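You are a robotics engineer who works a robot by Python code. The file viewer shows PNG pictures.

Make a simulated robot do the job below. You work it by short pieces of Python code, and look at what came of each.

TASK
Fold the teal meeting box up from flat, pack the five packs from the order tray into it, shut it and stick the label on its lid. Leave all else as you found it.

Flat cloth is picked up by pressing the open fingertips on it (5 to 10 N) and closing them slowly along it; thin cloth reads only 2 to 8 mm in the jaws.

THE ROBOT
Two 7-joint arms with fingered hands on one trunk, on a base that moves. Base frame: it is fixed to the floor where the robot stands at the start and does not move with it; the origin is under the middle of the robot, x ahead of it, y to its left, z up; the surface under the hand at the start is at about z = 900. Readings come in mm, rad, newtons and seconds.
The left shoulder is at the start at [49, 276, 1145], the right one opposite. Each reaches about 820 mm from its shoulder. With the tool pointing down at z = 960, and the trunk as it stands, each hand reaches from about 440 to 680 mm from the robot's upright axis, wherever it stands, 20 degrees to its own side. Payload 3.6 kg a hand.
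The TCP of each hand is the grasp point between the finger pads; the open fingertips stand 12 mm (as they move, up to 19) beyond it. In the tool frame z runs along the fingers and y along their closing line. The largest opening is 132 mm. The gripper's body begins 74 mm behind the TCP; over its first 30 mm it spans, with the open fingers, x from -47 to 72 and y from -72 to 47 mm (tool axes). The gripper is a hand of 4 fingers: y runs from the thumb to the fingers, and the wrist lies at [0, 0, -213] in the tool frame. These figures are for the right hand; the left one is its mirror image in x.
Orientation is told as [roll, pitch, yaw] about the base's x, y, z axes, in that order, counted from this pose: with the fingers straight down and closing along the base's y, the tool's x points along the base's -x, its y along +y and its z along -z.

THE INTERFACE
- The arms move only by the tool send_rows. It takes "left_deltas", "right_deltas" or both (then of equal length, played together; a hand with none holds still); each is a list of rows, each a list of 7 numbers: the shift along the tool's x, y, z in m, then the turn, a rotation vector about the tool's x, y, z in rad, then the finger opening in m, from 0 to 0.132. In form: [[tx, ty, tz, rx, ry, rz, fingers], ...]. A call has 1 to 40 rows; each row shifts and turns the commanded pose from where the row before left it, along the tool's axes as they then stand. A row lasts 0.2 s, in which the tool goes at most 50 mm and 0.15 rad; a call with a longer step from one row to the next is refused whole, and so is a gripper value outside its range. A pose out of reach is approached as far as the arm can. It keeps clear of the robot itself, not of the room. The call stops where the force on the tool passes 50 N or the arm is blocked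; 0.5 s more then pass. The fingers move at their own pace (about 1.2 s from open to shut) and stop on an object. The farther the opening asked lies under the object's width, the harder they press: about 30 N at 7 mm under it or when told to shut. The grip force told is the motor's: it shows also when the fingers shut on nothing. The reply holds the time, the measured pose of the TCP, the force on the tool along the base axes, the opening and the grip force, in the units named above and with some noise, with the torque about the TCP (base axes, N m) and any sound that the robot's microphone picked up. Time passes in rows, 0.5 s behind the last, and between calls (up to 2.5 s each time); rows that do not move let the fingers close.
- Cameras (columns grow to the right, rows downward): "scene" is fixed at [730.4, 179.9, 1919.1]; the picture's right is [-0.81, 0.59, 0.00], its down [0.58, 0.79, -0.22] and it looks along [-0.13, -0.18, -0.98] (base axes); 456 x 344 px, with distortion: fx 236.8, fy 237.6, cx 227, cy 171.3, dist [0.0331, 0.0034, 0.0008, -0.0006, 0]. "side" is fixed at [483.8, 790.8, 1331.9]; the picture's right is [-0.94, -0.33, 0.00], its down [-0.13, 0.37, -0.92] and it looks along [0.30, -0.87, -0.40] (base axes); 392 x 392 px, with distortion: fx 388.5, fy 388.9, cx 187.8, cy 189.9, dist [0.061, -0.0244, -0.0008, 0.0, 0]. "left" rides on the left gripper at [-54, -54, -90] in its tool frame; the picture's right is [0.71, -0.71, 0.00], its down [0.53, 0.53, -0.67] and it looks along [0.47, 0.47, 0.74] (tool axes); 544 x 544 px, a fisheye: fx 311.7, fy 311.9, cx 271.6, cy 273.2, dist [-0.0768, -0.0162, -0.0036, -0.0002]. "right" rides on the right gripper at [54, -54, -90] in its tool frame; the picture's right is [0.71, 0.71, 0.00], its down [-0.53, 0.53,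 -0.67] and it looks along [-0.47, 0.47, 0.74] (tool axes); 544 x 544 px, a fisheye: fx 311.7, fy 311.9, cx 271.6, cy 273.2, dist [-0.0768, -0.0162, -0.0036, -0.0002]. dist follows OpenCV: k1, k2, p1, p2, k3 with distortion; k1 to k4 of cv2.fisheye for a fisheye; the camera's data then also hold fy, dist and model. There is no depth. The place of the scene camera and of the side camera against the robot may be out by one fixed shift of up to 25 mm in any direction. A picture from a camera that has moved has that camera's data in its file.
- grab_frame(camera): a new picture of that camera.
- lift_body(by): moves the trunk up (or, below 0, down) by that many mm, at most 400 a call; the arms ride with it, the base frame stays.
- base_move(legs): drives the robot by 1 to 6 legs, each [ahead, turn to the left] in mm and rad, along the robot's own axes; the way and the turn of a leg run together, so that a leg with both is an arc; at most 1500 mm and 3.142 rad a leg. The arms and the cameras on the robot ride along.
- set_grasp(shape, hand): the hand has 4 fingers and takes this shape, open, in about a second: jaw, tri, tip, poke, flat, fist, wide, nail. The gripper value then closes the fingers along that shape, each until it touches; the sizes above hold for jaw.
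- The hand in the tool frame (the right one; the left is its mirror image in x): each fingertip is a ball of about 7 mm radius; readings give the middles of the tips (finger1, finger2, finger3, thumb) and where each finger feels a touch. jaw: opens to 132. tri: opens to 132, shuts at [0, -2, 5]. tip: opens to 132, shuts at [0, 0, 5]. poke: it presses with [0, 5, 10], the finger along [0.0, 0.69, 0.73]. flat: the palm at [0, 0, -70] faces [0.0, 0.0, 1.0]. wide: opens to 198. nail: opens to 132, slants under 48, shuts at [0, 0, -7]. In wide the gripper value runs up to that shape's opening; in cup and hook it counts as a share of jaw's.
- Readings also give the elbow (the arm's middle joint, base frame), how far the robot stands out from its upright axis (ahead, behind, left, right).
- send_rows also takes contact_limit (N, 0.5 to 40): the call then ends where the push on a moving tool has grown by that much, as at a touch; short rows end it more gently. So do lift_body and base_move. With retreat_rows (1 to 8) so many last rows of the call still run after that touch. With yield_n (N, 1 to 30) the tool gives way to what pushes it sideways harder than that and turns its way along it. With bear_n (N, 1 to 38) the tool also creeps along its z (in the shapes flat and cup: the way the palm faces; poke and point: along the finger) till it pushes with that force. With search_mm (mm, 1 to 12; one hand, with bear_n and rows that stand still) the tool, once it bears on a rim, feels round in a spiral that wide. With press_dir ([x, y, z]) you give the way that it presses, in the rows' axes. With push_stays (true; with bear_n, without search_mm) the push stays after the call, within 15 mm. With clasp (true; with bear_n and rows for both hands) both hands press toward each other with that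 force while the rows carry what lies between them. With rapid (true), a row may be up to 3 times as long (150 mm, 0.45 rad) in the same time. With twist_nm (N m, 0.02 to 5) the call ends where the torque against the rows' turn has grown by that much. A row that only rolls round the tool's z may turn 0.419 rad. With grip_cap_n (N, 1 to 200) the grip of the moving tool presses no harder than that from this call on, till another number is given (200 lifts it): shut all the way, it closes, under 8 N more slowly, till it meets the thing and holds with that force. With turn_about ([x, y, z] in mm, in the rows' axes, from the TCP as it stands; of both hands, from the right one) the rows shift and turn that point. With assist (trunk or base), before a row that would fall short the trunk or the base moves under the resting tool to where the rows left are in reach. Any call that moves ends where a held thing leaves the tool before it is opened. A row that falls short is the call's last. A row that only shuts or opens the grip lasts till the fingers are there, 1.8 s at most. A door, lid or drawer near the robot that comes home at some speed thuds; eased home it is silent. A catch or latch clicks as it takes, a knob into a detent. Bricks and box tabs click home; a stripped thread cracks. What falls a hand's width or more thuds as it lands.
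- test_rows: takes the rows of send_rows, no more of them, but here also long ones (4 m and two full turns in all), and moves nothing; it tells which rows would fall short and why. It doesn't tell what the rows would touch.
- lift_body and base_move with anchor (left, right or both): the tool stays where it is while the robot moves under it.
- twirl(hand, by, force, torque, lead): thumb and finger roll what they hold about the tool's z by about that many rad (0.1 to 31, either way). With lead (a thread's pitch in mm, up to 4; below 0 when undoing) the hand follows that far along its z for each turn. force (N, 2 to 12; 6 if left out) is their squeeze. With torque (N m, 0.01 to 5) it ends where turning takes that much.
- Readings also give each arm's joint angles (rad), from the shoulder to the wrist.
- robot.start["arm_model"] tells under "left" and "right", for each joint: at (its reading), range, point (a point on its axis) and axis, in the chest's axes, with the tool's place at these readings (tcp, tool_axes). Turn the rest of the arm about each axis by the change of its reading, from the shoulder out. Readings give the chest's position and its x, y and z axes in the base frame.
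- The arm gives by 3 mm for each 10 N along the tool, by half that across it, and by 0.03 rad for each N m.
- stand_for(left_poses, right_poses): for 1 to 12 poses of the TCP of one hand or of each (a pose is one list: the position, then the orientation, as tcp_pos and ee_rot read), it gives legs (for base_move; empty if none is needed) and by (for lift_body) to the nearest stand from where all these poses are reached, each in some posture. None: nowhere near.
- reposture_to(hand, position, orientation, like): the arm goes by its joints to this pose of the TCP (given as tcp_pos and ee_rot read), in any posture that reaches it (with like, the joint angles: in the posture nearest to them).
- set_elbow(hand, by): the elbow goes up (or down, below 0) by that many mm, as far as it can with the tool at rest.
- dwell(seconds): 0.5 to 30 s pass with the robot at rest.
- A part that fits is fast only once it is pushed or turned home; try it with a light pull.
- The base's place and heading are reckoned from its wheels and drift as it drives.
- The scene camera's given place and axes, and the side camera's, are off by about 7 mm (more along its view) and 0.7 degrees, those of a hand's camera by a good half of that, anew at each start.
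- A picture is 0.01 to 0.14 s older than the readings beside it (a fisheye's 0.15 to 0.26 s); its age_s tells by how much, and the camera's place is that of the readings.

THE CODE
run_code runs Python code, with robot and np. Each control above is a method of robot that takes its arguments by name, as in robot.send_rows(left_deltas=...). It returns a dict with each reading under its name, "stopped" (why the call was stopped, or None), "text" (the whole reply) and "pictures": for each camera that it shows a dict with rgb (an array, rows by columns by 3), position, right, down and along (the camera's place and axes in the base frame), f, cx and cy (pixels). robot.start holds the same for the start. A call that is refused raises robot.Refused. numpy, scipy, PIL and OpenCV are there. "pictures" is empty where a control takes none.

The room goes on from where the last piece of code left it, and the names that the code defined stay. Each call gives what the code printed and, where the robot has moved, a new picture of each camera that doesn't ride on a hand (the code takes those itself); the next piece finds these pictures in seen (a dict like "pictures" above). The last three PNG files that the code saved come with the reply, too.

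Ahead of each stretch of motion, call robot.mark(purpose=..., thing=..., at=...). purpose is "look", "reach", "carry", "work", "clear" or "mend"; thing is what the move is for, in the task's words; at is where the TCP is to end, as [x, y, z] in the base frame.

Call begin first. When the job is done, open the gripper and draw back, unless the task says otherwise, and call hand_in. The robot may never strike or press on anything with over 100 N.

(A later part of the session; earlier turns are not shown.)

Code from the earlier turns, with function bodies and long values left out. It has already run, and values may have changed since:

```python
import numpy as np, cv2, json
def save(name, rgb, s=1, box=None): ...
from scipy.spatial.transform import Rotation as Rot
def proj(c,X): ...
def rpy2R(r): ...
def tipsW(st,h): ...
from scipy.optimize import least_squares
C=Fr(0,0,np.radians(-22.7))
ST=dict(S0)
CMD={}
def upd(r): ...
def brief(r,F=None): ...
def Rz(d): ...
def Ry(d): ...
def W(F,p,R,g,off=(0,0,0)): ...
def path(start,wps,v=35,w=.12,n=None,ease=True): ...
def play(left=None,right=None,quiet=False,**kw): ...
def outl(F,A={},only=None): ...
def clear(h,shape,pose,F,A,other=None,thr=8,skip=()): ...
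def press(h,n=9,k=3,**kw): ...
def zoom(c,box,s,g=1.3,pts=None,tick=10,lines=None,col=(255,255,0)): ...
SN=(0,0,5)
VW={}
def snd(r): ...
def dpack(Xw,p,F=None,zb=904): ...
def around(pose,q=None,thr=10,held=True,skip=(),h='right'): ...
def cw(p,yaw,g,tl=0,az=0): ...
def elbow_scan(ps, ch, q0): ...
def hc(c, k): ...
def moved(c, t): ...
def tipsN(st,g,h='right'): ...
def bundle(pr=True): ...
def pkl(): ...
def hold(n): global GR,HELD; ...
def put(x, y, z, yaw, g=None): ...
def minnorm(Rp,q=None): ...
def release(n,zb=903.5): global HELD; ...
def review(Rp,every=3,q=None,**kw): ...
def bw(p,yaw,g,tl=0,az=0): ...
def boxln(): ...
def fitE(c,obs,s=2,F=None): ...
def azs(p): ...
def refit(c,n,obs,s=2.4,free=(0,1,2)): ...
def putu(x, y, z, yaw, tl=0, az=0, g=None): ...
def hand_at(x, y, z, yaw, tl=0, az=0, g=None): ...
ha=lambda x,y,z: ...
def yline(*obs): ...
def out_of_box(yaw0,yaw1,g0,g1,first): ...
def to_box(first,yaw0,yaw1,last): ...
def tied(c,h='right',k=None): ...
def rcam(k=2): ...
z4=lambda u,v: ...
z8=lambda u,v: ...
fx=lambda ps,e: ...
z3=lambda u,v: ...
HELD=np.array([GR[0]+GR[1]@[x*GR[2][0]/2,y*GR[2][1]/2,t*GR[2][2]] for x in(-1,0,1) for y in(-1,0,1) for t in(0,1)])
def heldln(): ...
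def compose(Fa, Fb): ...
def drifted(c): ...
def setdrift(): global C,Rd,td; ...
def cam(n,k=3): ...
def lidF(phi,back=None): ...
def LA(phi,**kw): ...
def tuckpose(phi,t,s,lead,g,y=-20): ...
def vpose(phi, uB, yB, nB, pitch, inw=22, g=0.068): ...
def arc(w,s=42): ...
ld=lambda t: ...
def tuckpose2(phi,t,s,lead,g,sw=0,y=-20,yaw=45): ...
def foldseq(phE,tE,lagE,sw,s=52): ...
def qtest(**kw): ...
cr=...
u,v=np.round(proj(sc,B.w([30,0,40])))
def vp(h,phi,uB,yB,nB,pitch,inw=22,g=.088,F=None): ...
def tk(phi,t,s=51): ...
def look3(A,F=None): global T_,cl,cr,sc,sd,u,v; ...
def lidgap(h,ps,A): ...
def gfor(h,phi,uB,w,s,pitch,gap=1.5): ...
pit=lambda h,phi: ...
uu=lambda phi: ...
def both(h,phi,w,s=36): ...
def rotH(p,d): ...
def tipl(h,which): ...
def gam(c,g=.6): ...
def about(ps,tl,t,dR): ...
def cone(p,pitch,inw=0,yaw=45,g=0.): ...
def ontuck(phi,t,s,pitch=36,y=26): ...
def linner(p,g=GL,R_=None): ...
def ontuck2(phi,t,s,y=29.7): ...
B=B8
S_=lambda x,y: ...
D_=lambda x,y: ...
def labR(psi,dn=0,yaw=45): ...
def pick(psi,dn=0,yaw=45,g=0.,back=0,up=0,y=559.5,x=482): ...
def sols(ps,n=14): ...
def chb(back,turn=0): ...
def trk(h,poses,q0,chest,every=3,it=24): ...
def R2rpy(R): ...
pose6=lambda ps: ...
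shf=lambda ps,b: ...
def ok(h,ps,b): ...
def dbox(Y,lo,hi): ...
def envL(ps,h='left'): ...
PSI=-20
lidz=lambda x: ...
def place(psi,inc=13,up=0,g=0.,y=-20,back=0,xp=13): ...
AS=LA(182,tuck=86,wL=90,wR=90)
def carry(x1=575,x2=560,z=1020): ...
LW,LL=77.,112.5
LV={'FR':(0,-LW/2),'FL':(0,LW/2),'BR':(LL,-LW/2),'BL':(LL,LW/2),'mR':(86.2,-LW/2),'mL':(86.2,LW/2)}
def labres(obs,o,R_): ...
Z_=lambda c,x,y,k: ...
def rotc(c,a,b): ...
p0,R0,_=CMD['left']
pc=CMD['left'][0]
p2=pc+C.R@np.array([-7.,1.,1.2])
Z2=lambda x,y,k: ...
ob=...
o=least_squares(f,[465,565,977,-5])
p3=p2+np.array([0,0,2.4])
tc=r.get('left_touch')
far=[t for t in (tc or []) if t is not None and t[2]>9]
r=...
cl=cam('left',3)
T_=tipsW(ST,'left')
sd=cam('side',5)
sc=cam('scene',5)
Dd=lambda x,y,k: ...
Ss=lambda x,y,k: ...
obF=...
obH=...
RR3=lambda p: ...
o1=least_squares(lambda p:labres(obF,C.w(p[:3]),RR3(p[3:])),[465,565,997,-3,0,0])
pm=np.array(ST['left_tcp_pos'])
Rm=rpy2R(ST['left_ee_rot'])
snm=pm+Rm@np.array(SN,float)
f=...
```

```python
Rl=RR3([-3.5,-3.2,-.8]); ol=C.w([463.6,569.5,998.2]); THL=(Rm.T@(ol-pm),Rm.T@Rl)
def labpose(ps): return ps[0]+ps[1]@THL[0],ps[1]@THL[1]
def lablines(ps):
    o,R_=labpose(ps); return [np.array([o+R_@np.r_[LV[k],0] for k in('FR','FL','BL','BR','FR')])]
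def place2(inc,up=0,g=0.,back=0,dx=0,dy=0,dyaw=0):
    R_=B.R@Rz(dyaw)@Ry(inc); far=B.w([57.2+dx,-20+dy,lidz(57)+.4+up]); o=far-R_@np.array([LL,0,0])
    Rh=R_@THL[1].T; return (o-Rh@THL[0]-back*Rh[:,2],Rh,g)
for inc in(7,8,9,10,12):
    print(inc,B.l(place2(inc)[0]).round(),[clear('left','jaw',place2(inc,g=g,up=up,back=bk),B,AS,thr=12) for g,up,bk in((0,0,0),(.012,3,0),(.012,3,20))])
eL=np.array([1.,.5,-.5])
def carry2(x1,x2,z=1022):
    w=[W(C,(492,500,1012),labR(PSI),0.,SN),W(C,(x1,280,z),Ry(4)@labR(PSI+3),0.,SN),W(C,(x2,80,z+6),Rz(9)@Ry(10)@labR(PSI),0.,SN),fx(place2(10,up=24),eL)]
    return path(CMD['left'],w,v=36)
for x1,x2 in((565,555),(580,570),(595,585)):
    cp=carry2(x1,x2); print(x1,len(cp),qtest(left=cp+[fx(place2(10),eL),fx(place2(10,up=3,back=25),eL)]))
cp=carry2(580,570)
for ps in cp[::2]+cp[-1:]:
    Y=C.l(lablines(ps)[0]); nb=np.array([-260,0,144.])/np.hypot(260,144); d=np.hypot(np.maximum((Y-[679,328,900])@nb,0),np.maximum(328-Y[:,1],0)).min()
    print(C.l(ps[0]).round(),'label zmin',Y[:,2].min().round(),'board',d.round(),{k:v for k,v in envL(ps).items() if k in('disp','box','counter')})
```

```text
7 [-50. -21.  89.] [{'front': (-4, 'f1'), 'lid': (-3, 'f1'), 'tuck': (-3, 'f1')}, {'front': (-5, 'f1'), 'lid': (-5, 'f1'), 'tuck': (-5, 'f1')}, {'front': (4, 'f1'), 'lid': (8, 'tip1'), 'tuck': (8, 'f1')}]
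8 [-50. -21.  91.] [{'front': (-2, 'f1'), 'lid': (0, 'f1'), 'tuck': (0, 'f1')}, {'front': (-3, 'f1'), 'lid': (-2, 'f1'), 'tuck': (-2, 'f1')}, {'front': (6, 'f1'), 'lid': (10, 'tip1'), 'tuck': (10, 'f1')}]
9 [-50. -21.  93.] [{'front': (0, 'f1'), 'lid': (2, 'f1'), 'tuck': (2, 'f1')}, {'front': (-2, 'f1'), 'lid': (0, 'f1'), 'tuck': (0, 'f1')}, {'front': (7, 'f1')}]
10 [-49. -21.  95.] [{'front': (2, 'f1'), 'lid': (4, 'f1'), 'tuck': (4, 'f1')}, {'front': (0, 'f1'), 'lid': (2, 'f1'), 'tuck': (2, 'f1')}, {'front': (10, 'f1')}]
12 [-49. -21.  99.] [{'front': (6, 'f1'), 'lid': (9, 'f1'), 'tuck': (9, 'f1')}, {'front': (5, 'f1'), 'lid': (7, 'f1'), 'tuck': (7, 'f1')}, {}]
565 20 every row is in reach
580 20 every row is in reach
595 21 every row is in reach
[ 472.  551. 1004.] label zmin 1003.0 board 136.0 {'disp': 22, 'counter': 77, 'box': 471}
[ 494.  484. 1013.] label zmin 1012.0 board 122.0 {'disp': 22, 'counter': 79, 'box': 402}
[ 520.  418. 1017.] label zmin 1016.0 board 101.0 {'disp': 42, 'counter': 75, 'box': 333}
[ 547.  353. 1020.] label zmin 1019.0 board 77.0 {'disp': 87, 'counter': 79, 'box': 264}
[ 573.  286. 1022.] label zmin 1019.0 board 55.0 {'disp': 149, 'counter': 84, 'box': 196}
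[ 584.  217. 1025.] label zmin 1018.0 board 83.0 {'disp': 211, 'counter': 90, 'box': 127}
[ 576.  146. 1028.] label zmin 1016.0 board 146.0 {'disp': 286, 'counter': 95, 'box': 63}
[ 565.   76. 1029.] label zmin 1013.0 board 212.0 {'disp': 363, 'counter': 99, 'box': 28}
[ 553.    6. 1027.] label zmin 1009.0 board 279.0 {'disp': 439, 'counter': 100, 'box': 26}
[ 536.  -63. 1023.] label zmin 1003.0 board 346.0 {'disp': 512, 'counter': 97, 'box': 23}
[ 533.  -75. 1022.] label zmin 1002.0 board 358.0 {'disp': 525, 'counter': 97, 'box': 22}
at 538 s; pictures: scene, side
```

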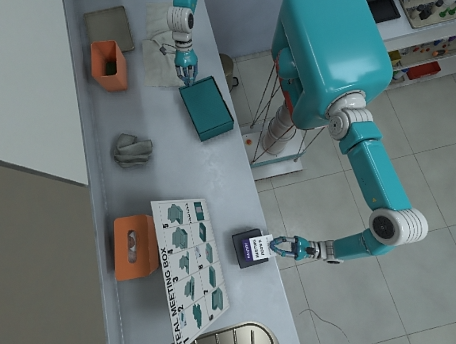

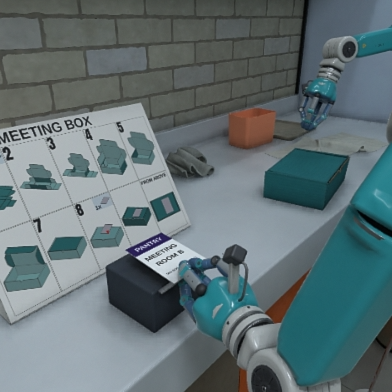

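```python
INC=11
w=[W(C,(488,505,1012),labR(PSI),0.,SN),W(C,(578,280,1022),Ry(4)@labR(PSI+3),0.,SN),W(C,(568,80,1028),Rz(9)@Ry(10)@labR(PSI),0.,SN),fx(place2(INC,up=20),eL)]
cp=path(CMD['left'],w,v=33); n=len(cp)
eR=np.array(ST['right_tcp_pos'])-CMD['right'][0]; print(B.R.T@eR)
pr=[CMD['right']]*(n-7)+path(CMD['right'],[fx(cone((44,-26,132),8,20,90),eR)],n=7)
print(min(clear('right','jaw',b,B,AS,other=('left','jaw',a),thr=40).get('hand',(99,))[0] for a,b in zip(cp,pr)))
t_=qtest(left=cp,right=pr); print(t_)
if 'every row' in t_:
    robot.mark(purpose='carry',thing='label',at=[float(x) for x in place2(INC)[0]])
    r=play(left=cp+cp[-1:],right=pr+pr[-1:]); print(r['stopped'],snd(r))
def lookL():
    global sc,sd,cl,cr,T_,u,v,psm
    psm=(np.array(ST['left_tcp_pos']),rpy2R(ST['left_ee_rot']),0.)
    tg=[B.w(np.array([[1+a*LL/2,-20+b*LW/2,lidz(a*56)] for a,b in((-1,-1),(-1,1),(1,1),(1,-1),(-1,-1))]))]
    T_=np.r_[tipsW(ST,'left'),tipsW(ST,'right')]; ln=outl(B,AS,['lid'])+(lablines(psm) if HELD else tg)
    sc=cam('scene',6); sd=cam('side',6); cl=cam('left',2); cr=rcam(2); u,v=np.round(proj(sc,B.w([0,0,70])))
    a=zoom(sc,(u-40,v-40,u+40,v+40),11,lines=ln,pts=T_); b=zoom(sd,(260,125,360,205),11,lines=ln,pts=T_); m=min(len(a),len(b))
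    VW['s']=(sc,u-40,v-40,11,0); VW['d']=(sd,260,125,11,a.shape[1]); VW['l']=(cl,0,0,2,0); VW['r']=(cr,0,0,2,0)
    save('a.png',np.hstack([a[:m],b[:m]])); save('b.png',zoom(cl,(0,0,544,544),2,lines=ln,pts=T_,tick=50)); save('c.png',zoom(cr,(0,0,544,544),2,lines=ln,pts=T_,tick=50))
HELD=True; lookL(); print(B.l(lablines(psm)[0]).round(1))
```

```text
[ 1.185 -0.203 -4.068]
57
every row is in reach
t 543.3 stopped: None
left pos [ 530.8  -74.8 1018.6] err [-2.3  0.5 -0.9] rerr [ 0.003 -0.008 -0.005] F [ 0.6 -0.4 -0.6] w 0.8 13.8 q [ 0.89  0.11 -1.38  2.03 -0.52 -1.88 -2.5 ] elb [ 412.  221. 1013.]
right pos [ 625.7  -63.1 1038. ] err [ 0.9  1.6 -4.7] rerr [-0.     0.008  0.003] F [-0.2 -0.1  0.7] w 0.0 12.3 q [ 1.66  0.69 -1.49  1.55 -1.27  1.04  0.9 ] elb [ 465. -390. 1280.]
  > left_touch: [[-3.6, -0.4, 5.3], [-0.3, 3.2, 5.7], [2.2, -0.1, 4.9], [-0.2, -2.7, 5.1]]
  > left joints allow a turn about the tool's z of: [0.873, -2.094]
  > right joints allow a turn about the tool's z of: [3.142, -3.84]
None None
[[-56.5 -58.3 116.7]
 [-56.1  18.7 116.7]
 [ 54.5  18.1  96.2]
 [ 54.1 -58.9  96.2]
 [-56.5 -58.3 116.7]]
at 543 s; pictures: scene, side, a.png, b.png, c.png
```

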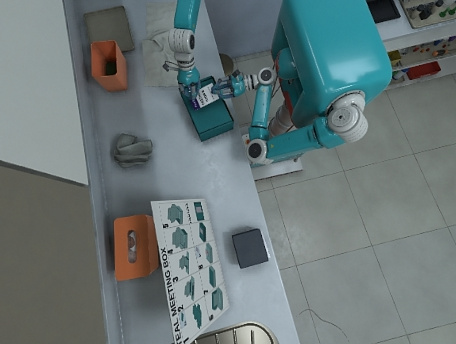

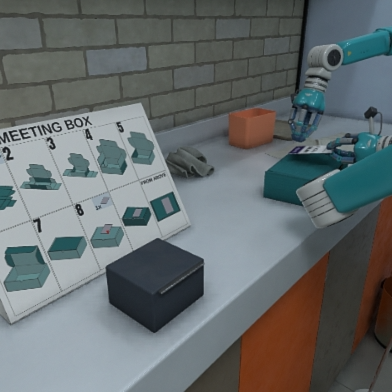

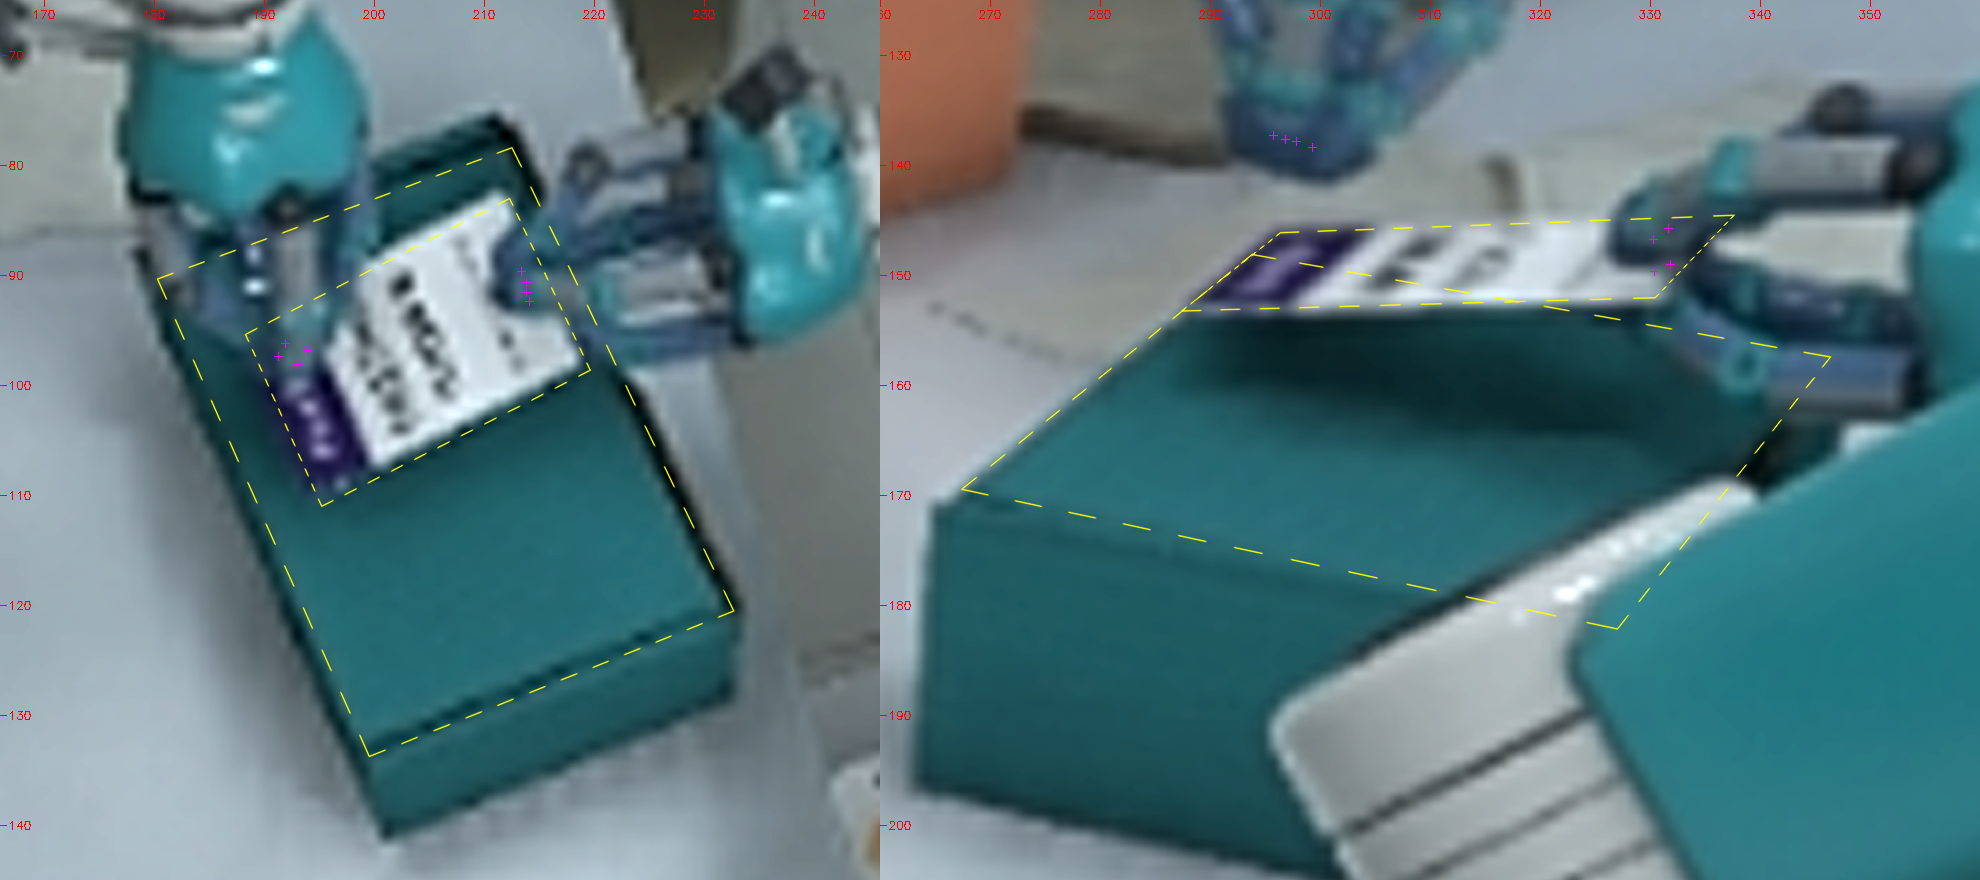

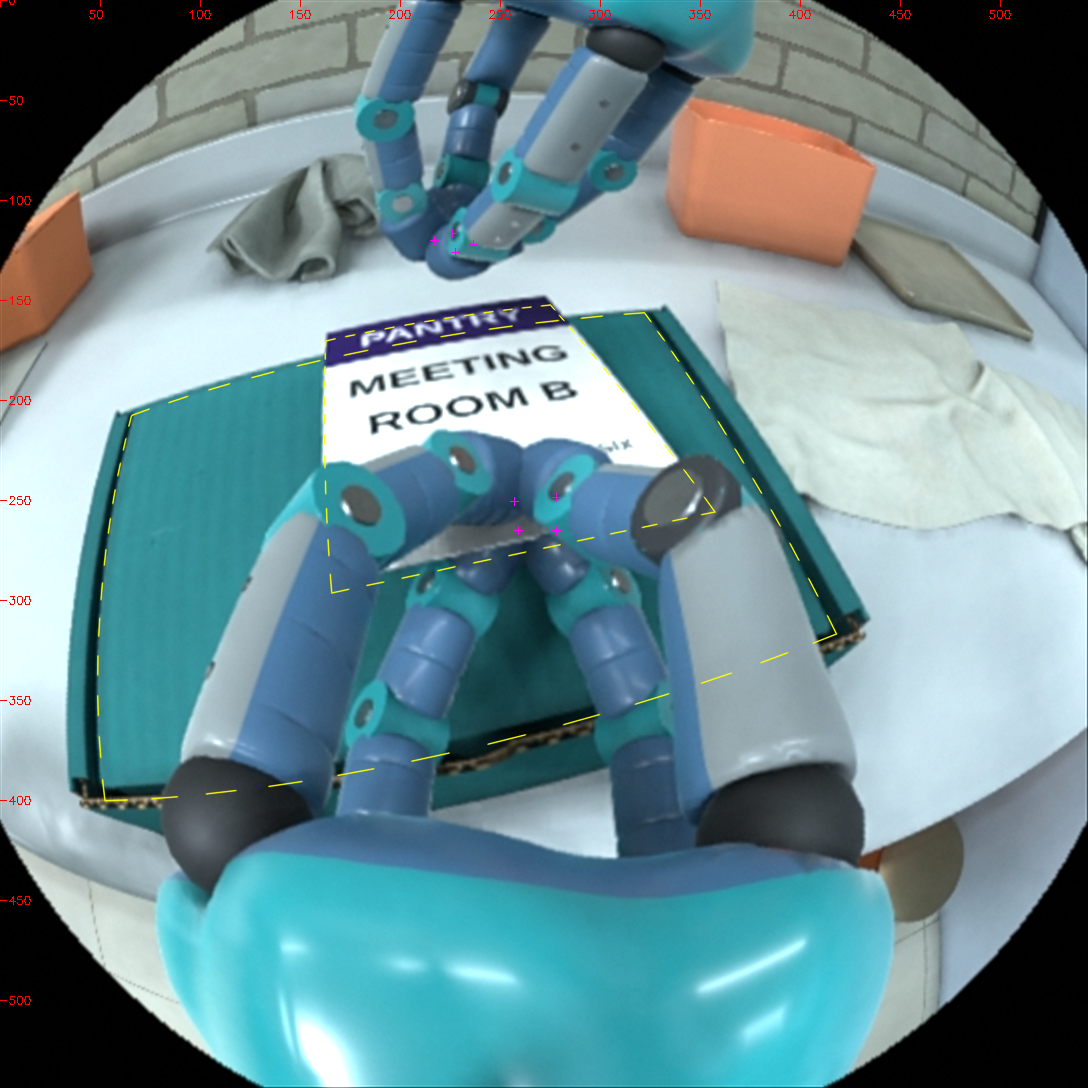

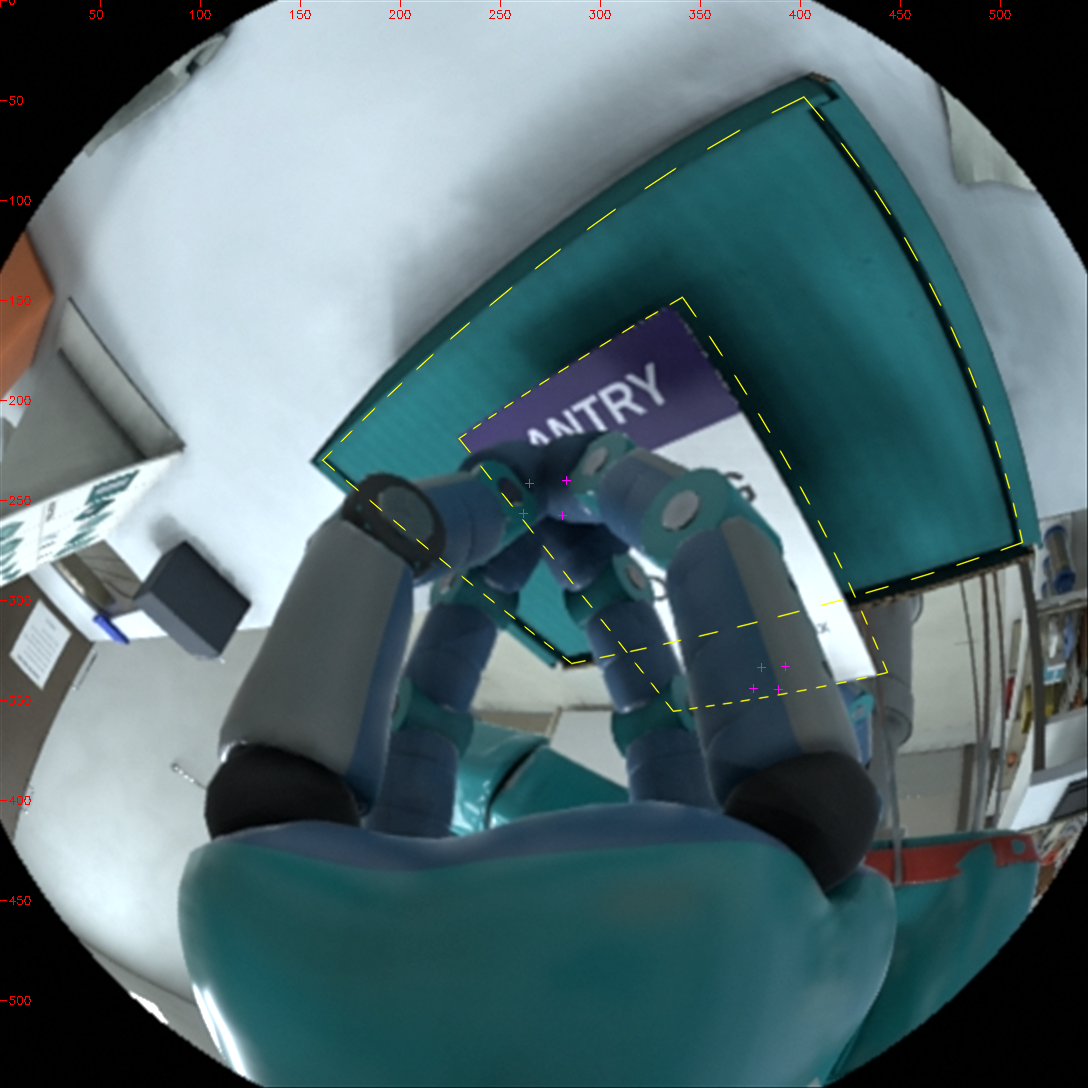

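```python
eL=np.array(ST['left_tcp_pos'])-CMD['left'][0]; eR=np.array(ST['right_tcp_pos'])-CMD['right'][0]; print(B.R.T@eL,B.R.T@eR)
eL=eL*np.array([1,1,0])+[0,0,0.]; eR=eR*np.array([1,1,0])+[0,0,-2.5]
tl_=fx(place2(INC,up=.3),eL); tr_=fx(cone((44,-21,94),8,18,90),eR)
pl=path(CMD['left'],[tl_],n=5); pr=path(CMD['right'],[tr_],n=6)
t_=qtest(left=pl,right=pr); print(t_)
if 'every row' in t_:
    robot.mark(purpose='carry',thing='label',at=[float(x) for x in tl_[0]])
    r=play(left=pl,right=pr+pr[-1:]); print(r['stopped'],snd(r)); print(B.l(tipsW(ST,'right')).round(1))
    r=press('right',n=1.5,k=3); print(r['stopped'],snd(r)); print(B.l(tipsW(ST,'right')).round(1))
    lookL(); print(B.l(lablines(psm)[0]).round(1))
```

```text
[-2.23   0.859 -0.863] [ 1.172  1.404 -4.721]
every row is in reach
t 545.2 stopped: None
left pos [534.1 -76.  998. ] err [-2.  -1.2 -1.3] rerr [ 0.002 -0.009 -0.007] F [0.2 1.1 1. ] w 1.5 13.8 q [ 0.87  0.13 -1.41  1.99 -0.53 -1.84 -2.46] elb [ 411.  228. 1004.]
right pos [625.6 -60.4 999.5] err [ 1.5  0.8 -3.7] rerr [ 0.001  0.009 -0.001] F [-0.7 -0.6  0.6] w 0.0 12.7 q [ 1.62  0.64 -1.54  1.54 -1.34  1.    0.94] elb [ 475. -377. 1265.]
  > left_touch: [[-2.1, -0.4, 5.0], [0.3, 3.4, 5.1], [3.6, 0.6, 4.4], [-0.5, -2.7, 3.3]]
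  > left joints allow a turn about the tool's z of: [1.571, -2.443]
  > right joints allow a turn about the tool's z of: [2.967, -3.84]
None None
[[ 44.8 -27.7  90.5]
 [ 38.7 -21.1  91.3]
 [ 44.3 -16.   93.5]
 [ 49.1 -22.3  92.7]]
t 546.3 stopped: None
left pos [534. -76. 998.] err [-2.2 -1.2 -1.3] rerr [ 0.002 -0.009 -0.007] F [-0.9 -0.5  0.3] w 1.5 14.1 q [ 0.87  0.13 -1.41  1.99 -0.53 -1.84 -2.46] elb [ 411.  228. 1004.]
right pos [624.3 -61.4 997.2] err [ 0.1 -0.2 -6. ] rerr [ 0.001  0.009 -0.001] F [-0.3  0.5  0. ] w 0.0 11.8 q [ 1.62  0.64 -1.54  1.54 -1.35  1.    0.94] elb [ 473. -377. 1260.]
  > left_mean force: [0.37, -0.12, 0.55]
  > left_touch: [[-2.9, 0.1, 4.1], [0.2, 2.5, 4.4], [2.8, 0.3, 4.9], [-0.5, -3.4, 3.6]]
  > right_mean force: [-0.09, -0.12, 0.02]
  > right_still pressing with: 1.5
  > right joints allow a turn about the tool's z of: [2.967, -3.84]
None None
[[ 43.3 -28.4  88.2]
 [ 37.2 -21.9  89. ]
 [ 42.8 -16.8  91.2]
 [ 47.6 -23.1  90.4]]
[[-53.6 -60.1  96.1]
 [-53.1  16.9  96.1]
 [ 57.6  16.2  75.7]
 [ 57.  -60.8  75.6]
 [-53.6 -60.1  96.1]]
at 546 s; pictures: scene, side, a.png, b.png, c.png
```

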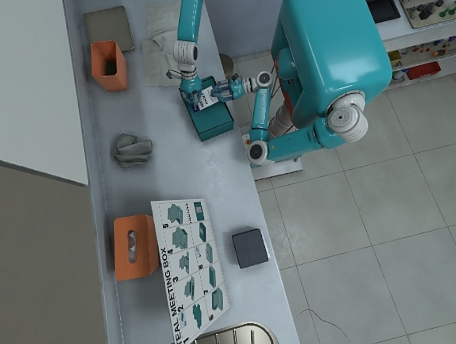

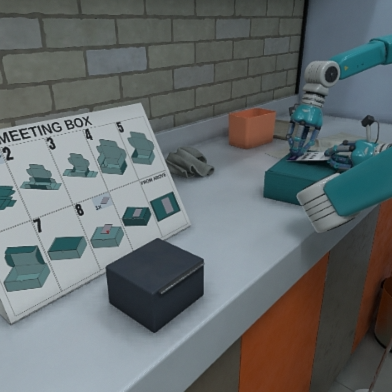

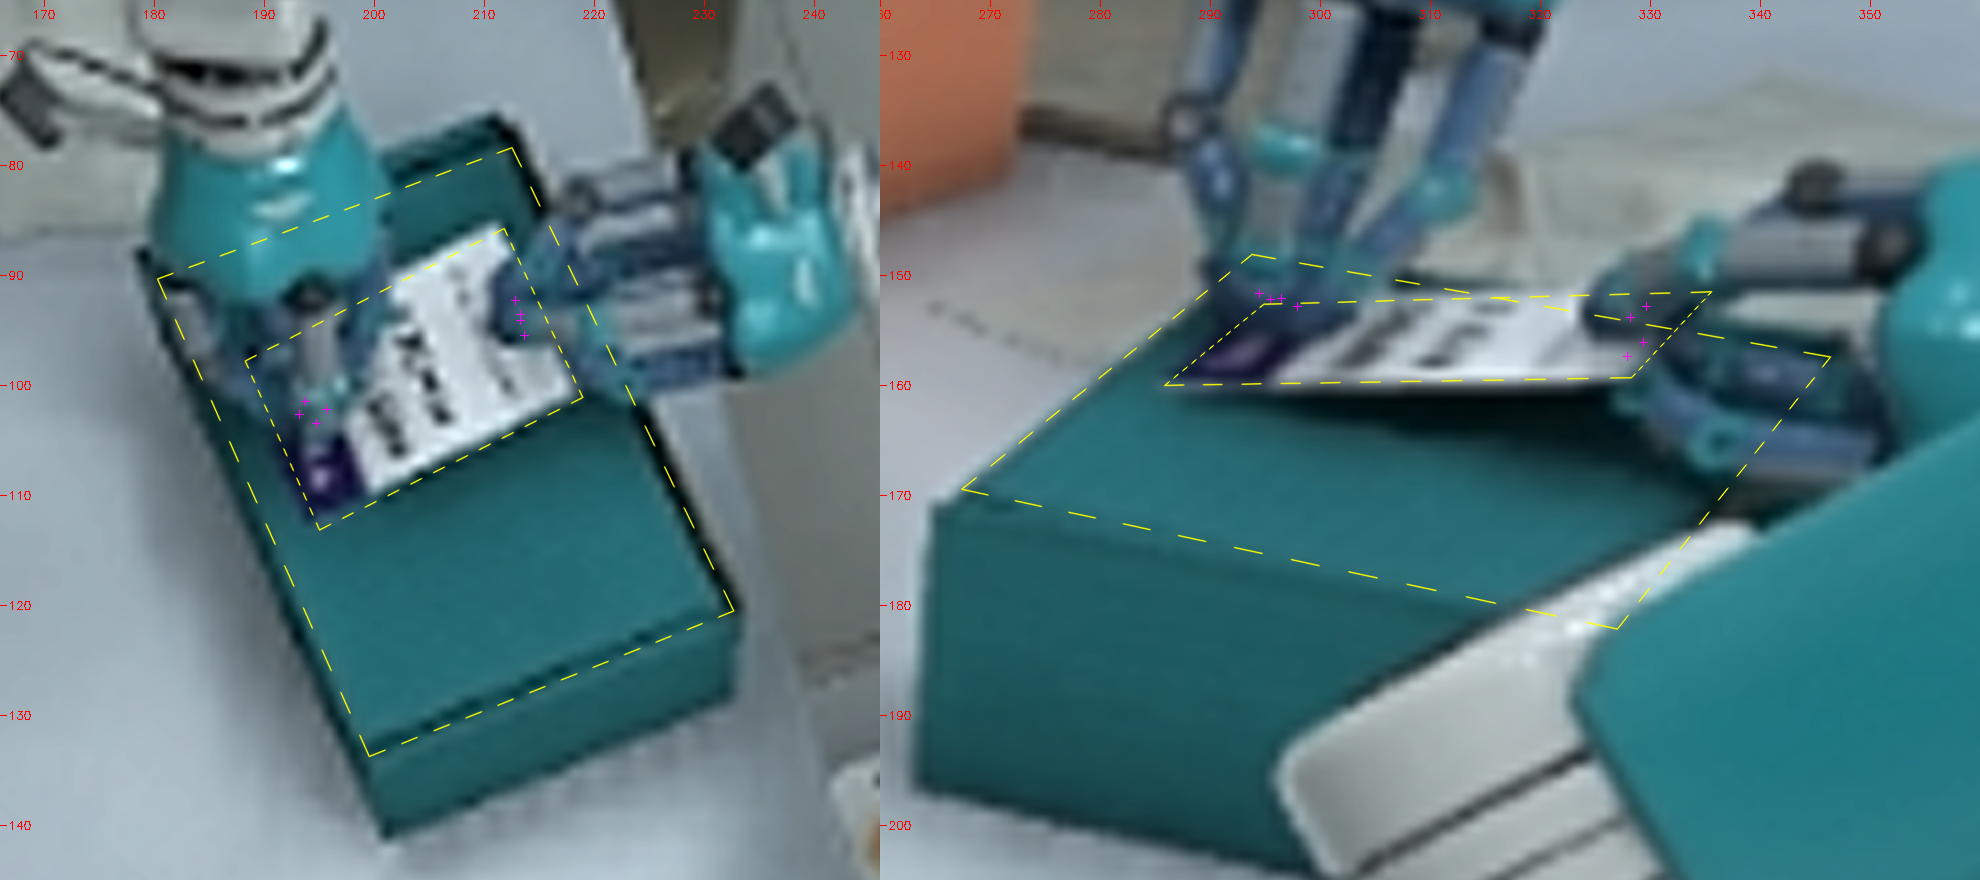

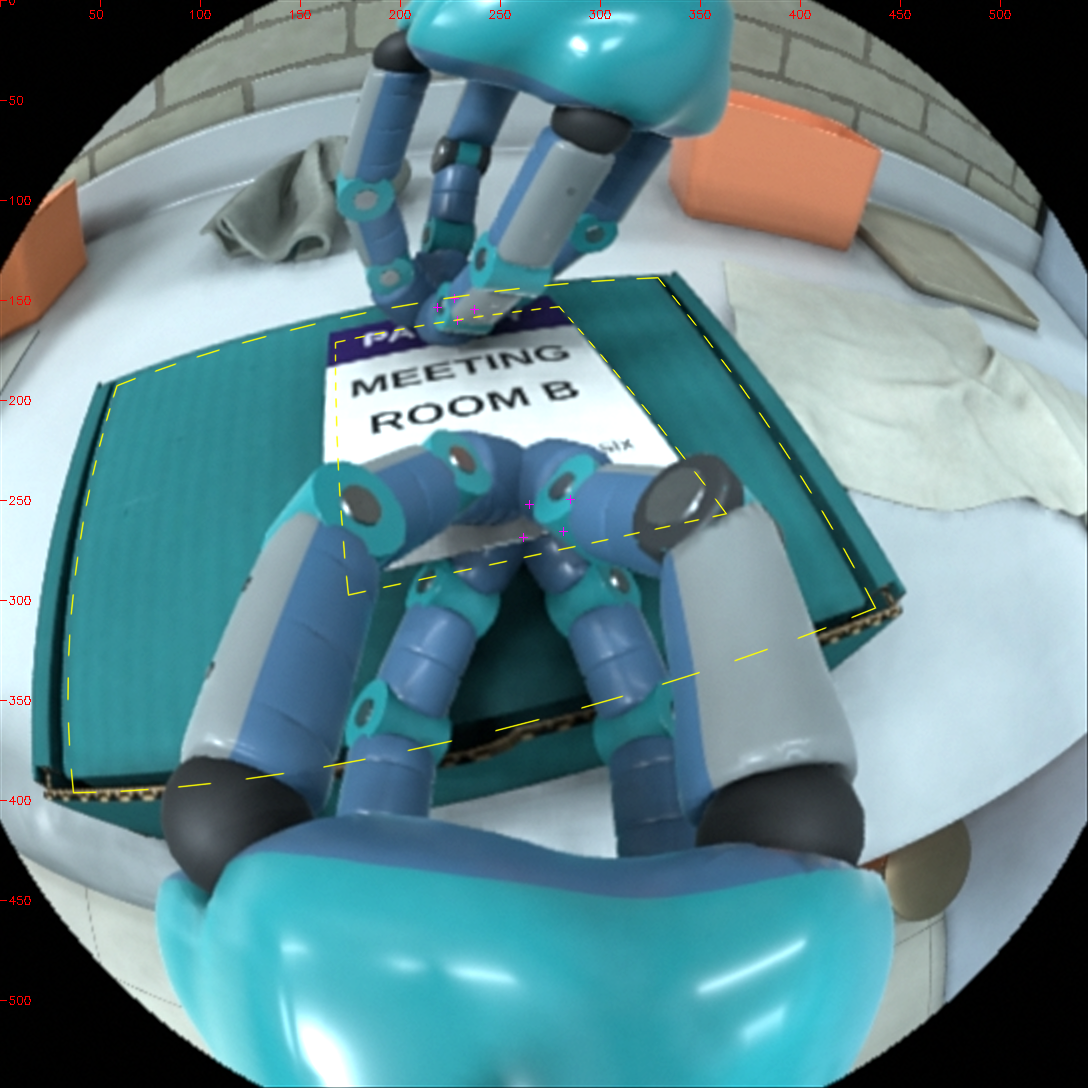

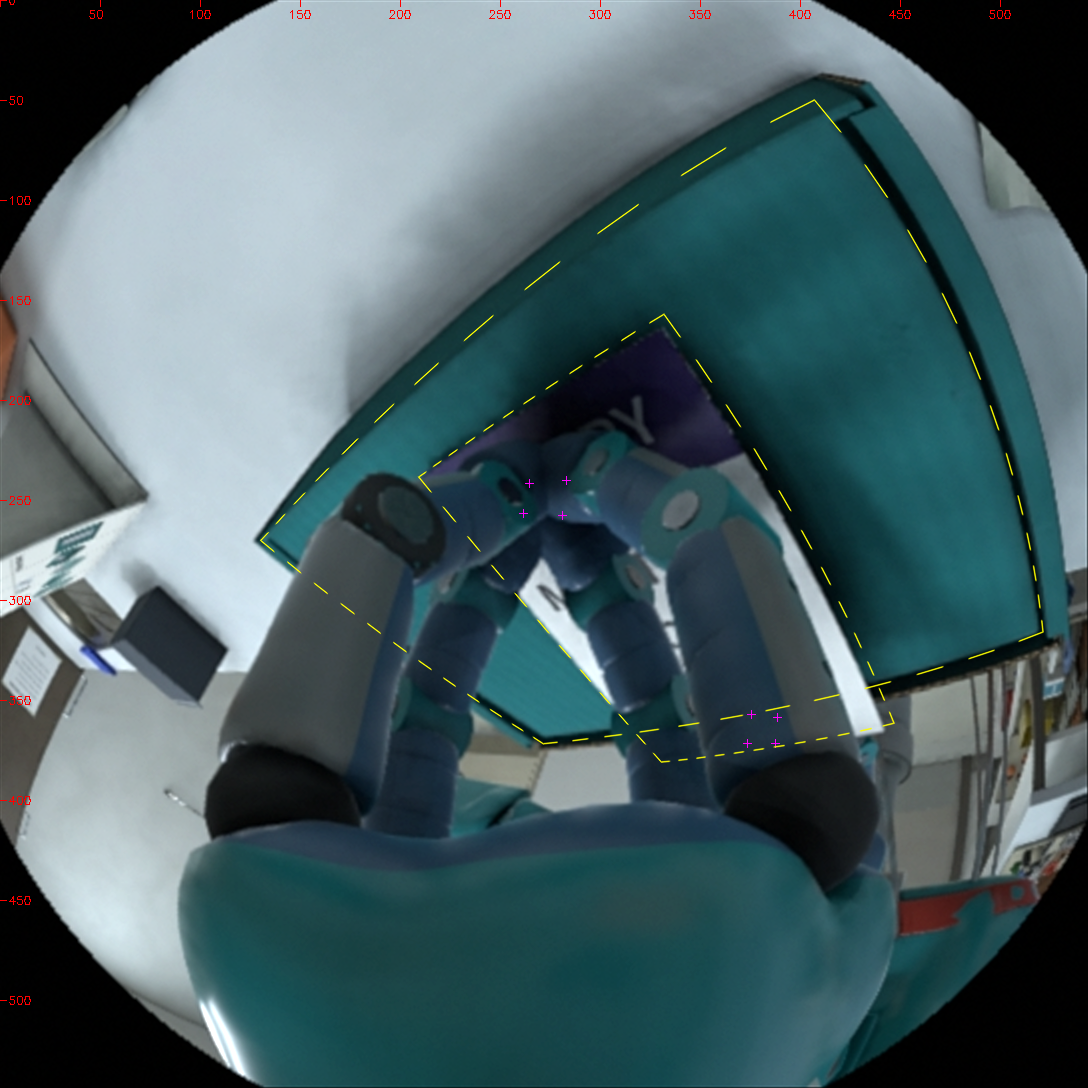

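```python
r=upd(robot.dwell(seconds=1.5)); brief(r); print(snd(r)); print(B.l(tipsW(ST,'right')).round(1))
```

```text
t 547.8 stopped: None
left pos [533.9 -76.  997.9] err [-2.3 -1.2 -1.4] rerr [ 0.002 -0.009 -0.007] F [ 0.2  0.5 -0.3] w 0.2 13.8 q [ 0.87  0.12 -1.41  1.99 -0.53 -1.84 -2.46] elb [ 411.  228. 1004.]
right pos [625.4 -60.1 994.1] err [ 1.1  1.2 -3.1] rerr [0. 0. 0.] F [-0.9  0.8  0.9] w 0.0 11.5 q [ 1.62  0.64 -1.54  1.53 -1.35  1.    0.94] elb [ 472. -379. 1262.]
  > left_mean force: [0.18, 0.18, 0.27]
  > left_touch: [[-2.9, -0.5, 5.7], [6.0, 39.3, -34.1], [2.6, 0.3, 5.0], [0.2, -3.7, 5.3]]
  > right_mean force: [0.28, 0.1, -0.02]
  > right_still pressing with: 1.5
None
[[ 44.6 -27.4  85.1]
 [ 38.5 -20.9  85.9]
 [ 44.1 -15.8  88.1]
 [ 48.9 -22.   87.3]]
at 548 s; pictures: scene, side
```

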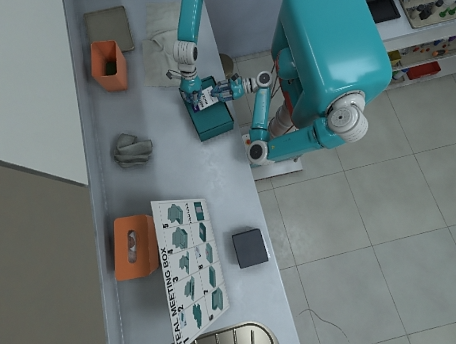

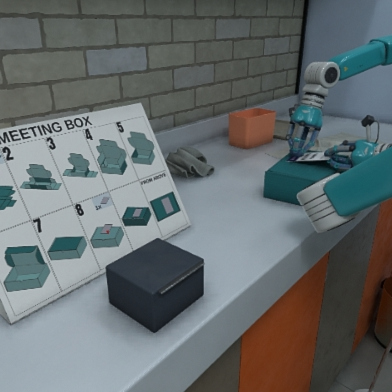

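```python
r=upd(robot.dwell(seconds=1.2)); brief(r); print(snd(r)); print(B.l(tipsW(ST,'right')).round(1))
```

```text
t 549.0 stopped: None
left pos [533.9 -76.  997.9] err [-2.3 -1.2 -1.4] rerr [ 0.002 -0.009 -0.007] F [ 0.8 -0.1 -1.6] w 0.3 14.0 q [ 0.87  0.13 -1.41  1.99 -0.53 -1.84 -2.46] elb [ 411.  228. 1004.]
right pos [625.2 -60.  993.7] err [ 0.9  1.4 -3.5] rerr [0. 0. 0.] F [-0.4 -0.3  1.5] w 0.0 12.0 q [ 1.62  0.64 -1.55  1.53 -1.35  1.    0.94] elb [ 473. -376. 1262.]
  > left_mean force: [0.43, 0.09, 0.08]
  > left_touch: [[-3.1, 0.4, 5.2], [6.6, 38.8, -33.4], [2.6, 0.2, 5.1], [0.0, -2.9, 4.6]]
  > right_mean force: [-0.06, -0.07, 0.93]
  > right_still pressing with: 1.5
None
[[ 44.4 -27.2  84.7]
 [ 38.4 -20.7  85.5]
 [ 44.  -15.6  87.7]
 [ 48.8 -21.9  86.9]]
at 549 s; pictures: scene, side
```

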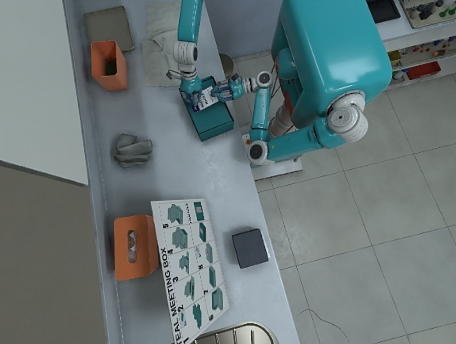

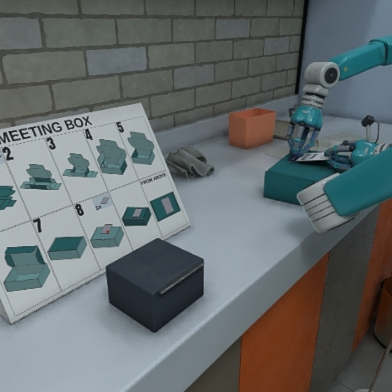

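```python
pL,RL_,_=CMD['left']; ax=RL_[:,2]; U=np.array([0,0,1.])
pl=[(pL+4*U,RL_,0.),(pL+6*U,RL_,.011),(pL+6*U-4*ax,RL_,.012),(pL+6*U-12*ax,RL_,.012),(pL+6*U-22*ax,RL_,.012),(pL+9*U-31*ax,RL_,.014)]
pl+=path(pl[-1],[(pL+38*U-40*ax+C.R@[0,35,0],RL_,.025),W(C,(545,90,1065),Rz(6)@Ry(18)@labR(PSI),.04,SN),W(C,(570,210,1080),Ry(20)@labR(PSI),.05,SN)],v=32)
for ps in pl[:9]: print(clear('left','jaw',(ps[0]+[-2,-1,-1.3],)+ps[1:],B,AS,other=('right','jaw',CMD['right']),thr=8))
t_=qtest(left=pl); print(t_)
if 'every row' in t_:
    robot.mark(purpose='clear',thing='label',at=[float(x) for x in pl[-1][0]])
    r=play(left=pl+pl[-1:]); print(r['stopped'],snd(r)); print(B.l(tipsW(ST,'right')).round(1))
    HELD=False; lookL()
```

```text
{'front': (7, 'f1')}
{'front': (5, 'f1'), 'lid': (7, 'f1'), 'tuck': (7, 'f1')}
{'front': (4, 'f1'), 'lid': (8, 'f1'), 'tuck': (8, 'f1')}
{'front': (7, 'f1')}
{}
{}
{}
{}
{}
left hand would fall short: row 7, 8, 9, 10, 11, 12, 13, 14, 15, 16, 17 (row 7: the arm would meet the robot's body; short by 12.0 mm and 0.0 rad; another posture of the
at 549 s; pictures: scene, side
```

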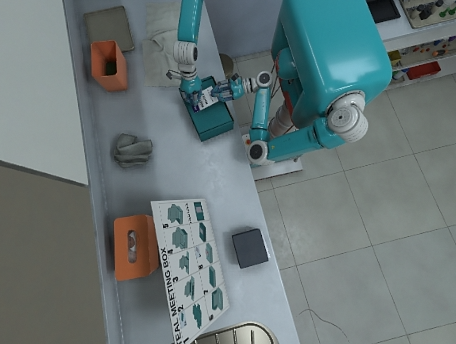

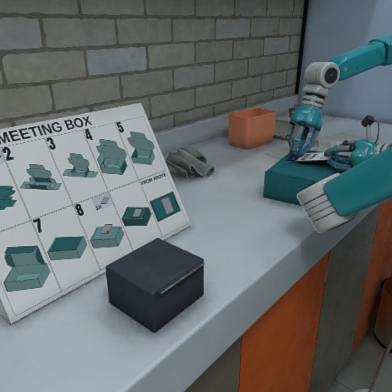

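```python
def lv(bk,side,end):
    pl=[(pL+4*U,RL_,0.),(pL+6*U,RL_,.011),(pL+6*U-4*ax,RL_,.012),(pL+6*U-12*ax,RL_,.012),(pL+6*U-21*ax,RL_,.012),(pL+7*U-bk*ax,RL_,.013)]
    return pl+path(pl[-1],[(pL+22*U-(bk-4)*ax+C.R@[4,side,0],B.R@Rz(-4)@B.R.T@RL_,.02),W(C,(565,90,1050),Rz(2)@Ry(16)@labR(PSI),.035,SN),W(C,(590,200,1065),Ry(18)@labR(PSI),.05,SN)],v=32)
for bk,side in((28,35),(26,35),(24,35)):
    pl=lv(bk,side,0); t_=qtest(left=pl); print(bk,t_)
    if 'every row' in t_: break
for ps in pl[4:11]: print(B.l(ps[0]).round(),clear('left','jaw',(ps[0]+[-2,-1,-1.3],)+ps[1:],B,AS,other=('right','jaw',CMD['right']),thr=8))
if 'every row' in t_:
    robot.mark(purpose='clear',thing='label',at=[float(x) for x in pl[-1][0]])
    r=play(left=pl+pl[-1:]); print(r['stopped'],snd(r)); print(B.l(tipsW(ST,'right')).round(1))
    HELD=False; lookL()
```

```text
28 left hand would fall short: row 13, 14, 15, 16, 17 (row 13: joint 4, 7 at its end (1 is at the shoulder); short by 19.0 mm and 0.017 rad; another posture of the arm reach
26 left hand would fall short: row 13, 14, 15, 16 (row 13: joint 4, 7 at its end (1 is at the shoulder); short by 19.0 mm and 0.017 rad; another posture of the arm reaches t
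24 left hand would fall short: row 13, 14, 15, 16 (row 13: joint 4, 7 at its end (1 is at the shoulder); short by 19.0 mm and 0.017 rad; another posture of the arm reaches t
[-66. -16. 108.] {}
[-69. -15. 110.] {}
[-64.  -3. 116.] {}
[-53.  23. 125.] {}
[-40.  48. 132.] {}
[-27.  74. 138.] {}
[-13.  99. 143.] {}
at 549 s; pictures: scene, side
```

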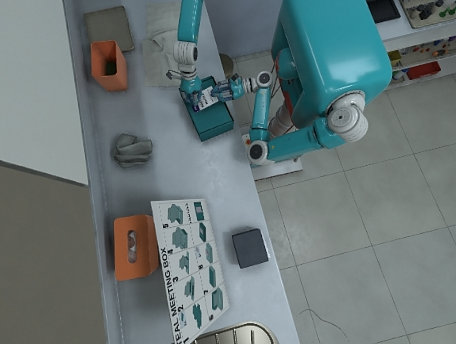

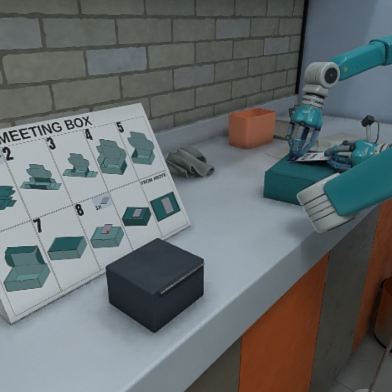

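```python
def lv(bk,side):
    pl=[(pL+4*U,RL_,0.),(pL+6*U,RL_,.011),(pL+6*U-4*ax,RL_,.012),(pL+6*U-12*ax,RL_,.012),(pL+6*U-21*ax,RL_,.012),(pL+7*U-bk*ax,RL_,.013)]
    return pl+path(pl[-1],[(pL+24*U-(bk-2)*ax+C.R@[2,side,0],B.R@Rz(-4)@B.R.T@RL_,.018),W(C,(575,90,1042),Rz(4)@Ry(12)@labR(PSI),.035,SN),W(C,(612,215,1040),Rz(2)@Ry(6)@labR(PSI),.045,SN)],v=32)
for bk,side in((28,35),(26,35),(24,35)):
    pl=lv(bk,side); t_=qtest(left=pl); print(bk,t_)
    if 'every row' in t_: break
for ps in pl[4:]: print(B.l(ps[0]).round(),clear('left','jaw',(ps[0]+[-2,-1,-1.3],)+ps[1:],B,AS,other=('right','jaw',CMD['right']),thr=8))
print(envL(pl[-1]))
if 'every row' in t_:
    robot.mark(purpose='clear',thing='label',at=[float(x) for x in pl[-1][0]])
    r=play(left=pl+pl[-1:]); print(r['stopped'],snd(r)); print(B.l(tipsW(ST,'right')).round(1))
    HELD=False; lookL()
```

```text
28 left hand would fall short: row 8 (row 8: the arm would meet the robot's body; short by 31.0 mm and 0.052 rad; another posture of the arm reaches the last pose; with assi
26 every row is in reach
[-66. -16. 108.] {}
[-71. -14. 110.] {}
[-68.  -1. 118.] {}
[-58.  27. 128.] {}
[-42.  53. 134.] {}
[-24.  79. 137.] {}
[ -5. 104. 140.] {}
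[ 13. 130. 141.] {}
[ 28. 158. 141.] {}
[ 43. 185. 141.] {}
[ 57. 214. 140.] {}
[ 70. 242. 139.] {}
[ 74. 252. 138.] {}
{'disp': 197, 'label': 209, 'board': 139, 'counter': 101, 'box': 111}
t 552.9 stopped: None
left pos [ 606.4  217.  1042.3] err [-0.9  0.5  1.8] rerr [ 0.005 -0.007 -0.002] F [-0.5 -1.4  1. ] w 44.0 0.1 q [ 0.67  1.34 -1.22  2.39 -0.62 -0.96 -2.04] elb [ 304.  534. 1156.]
right pos [624.8 -61.5 990.1] err [ 0.5 -0.1 -7.1] rerr [0. 0. 0.] F [0.6 0.5 1.8] w 0.0 12.2 q [ 1.61  0.64 -1.55  1.53 -1.36  0.99  0.94] elb [ 474. -377. 1260.]
  > right_still pressing with: 1.5
  > left joints allow a turn about the tool's z of: [1.571, -6.109]
None None
[[ 43.7 -28.6  81.1]
 [ 37.7 -22.1  81.9]
 [ 43.3 -17.   84.1]
 [ 48.1 -23.3  83.3]]
at 553 s; pictures: scene, side, a.png, b.png, c.png
```

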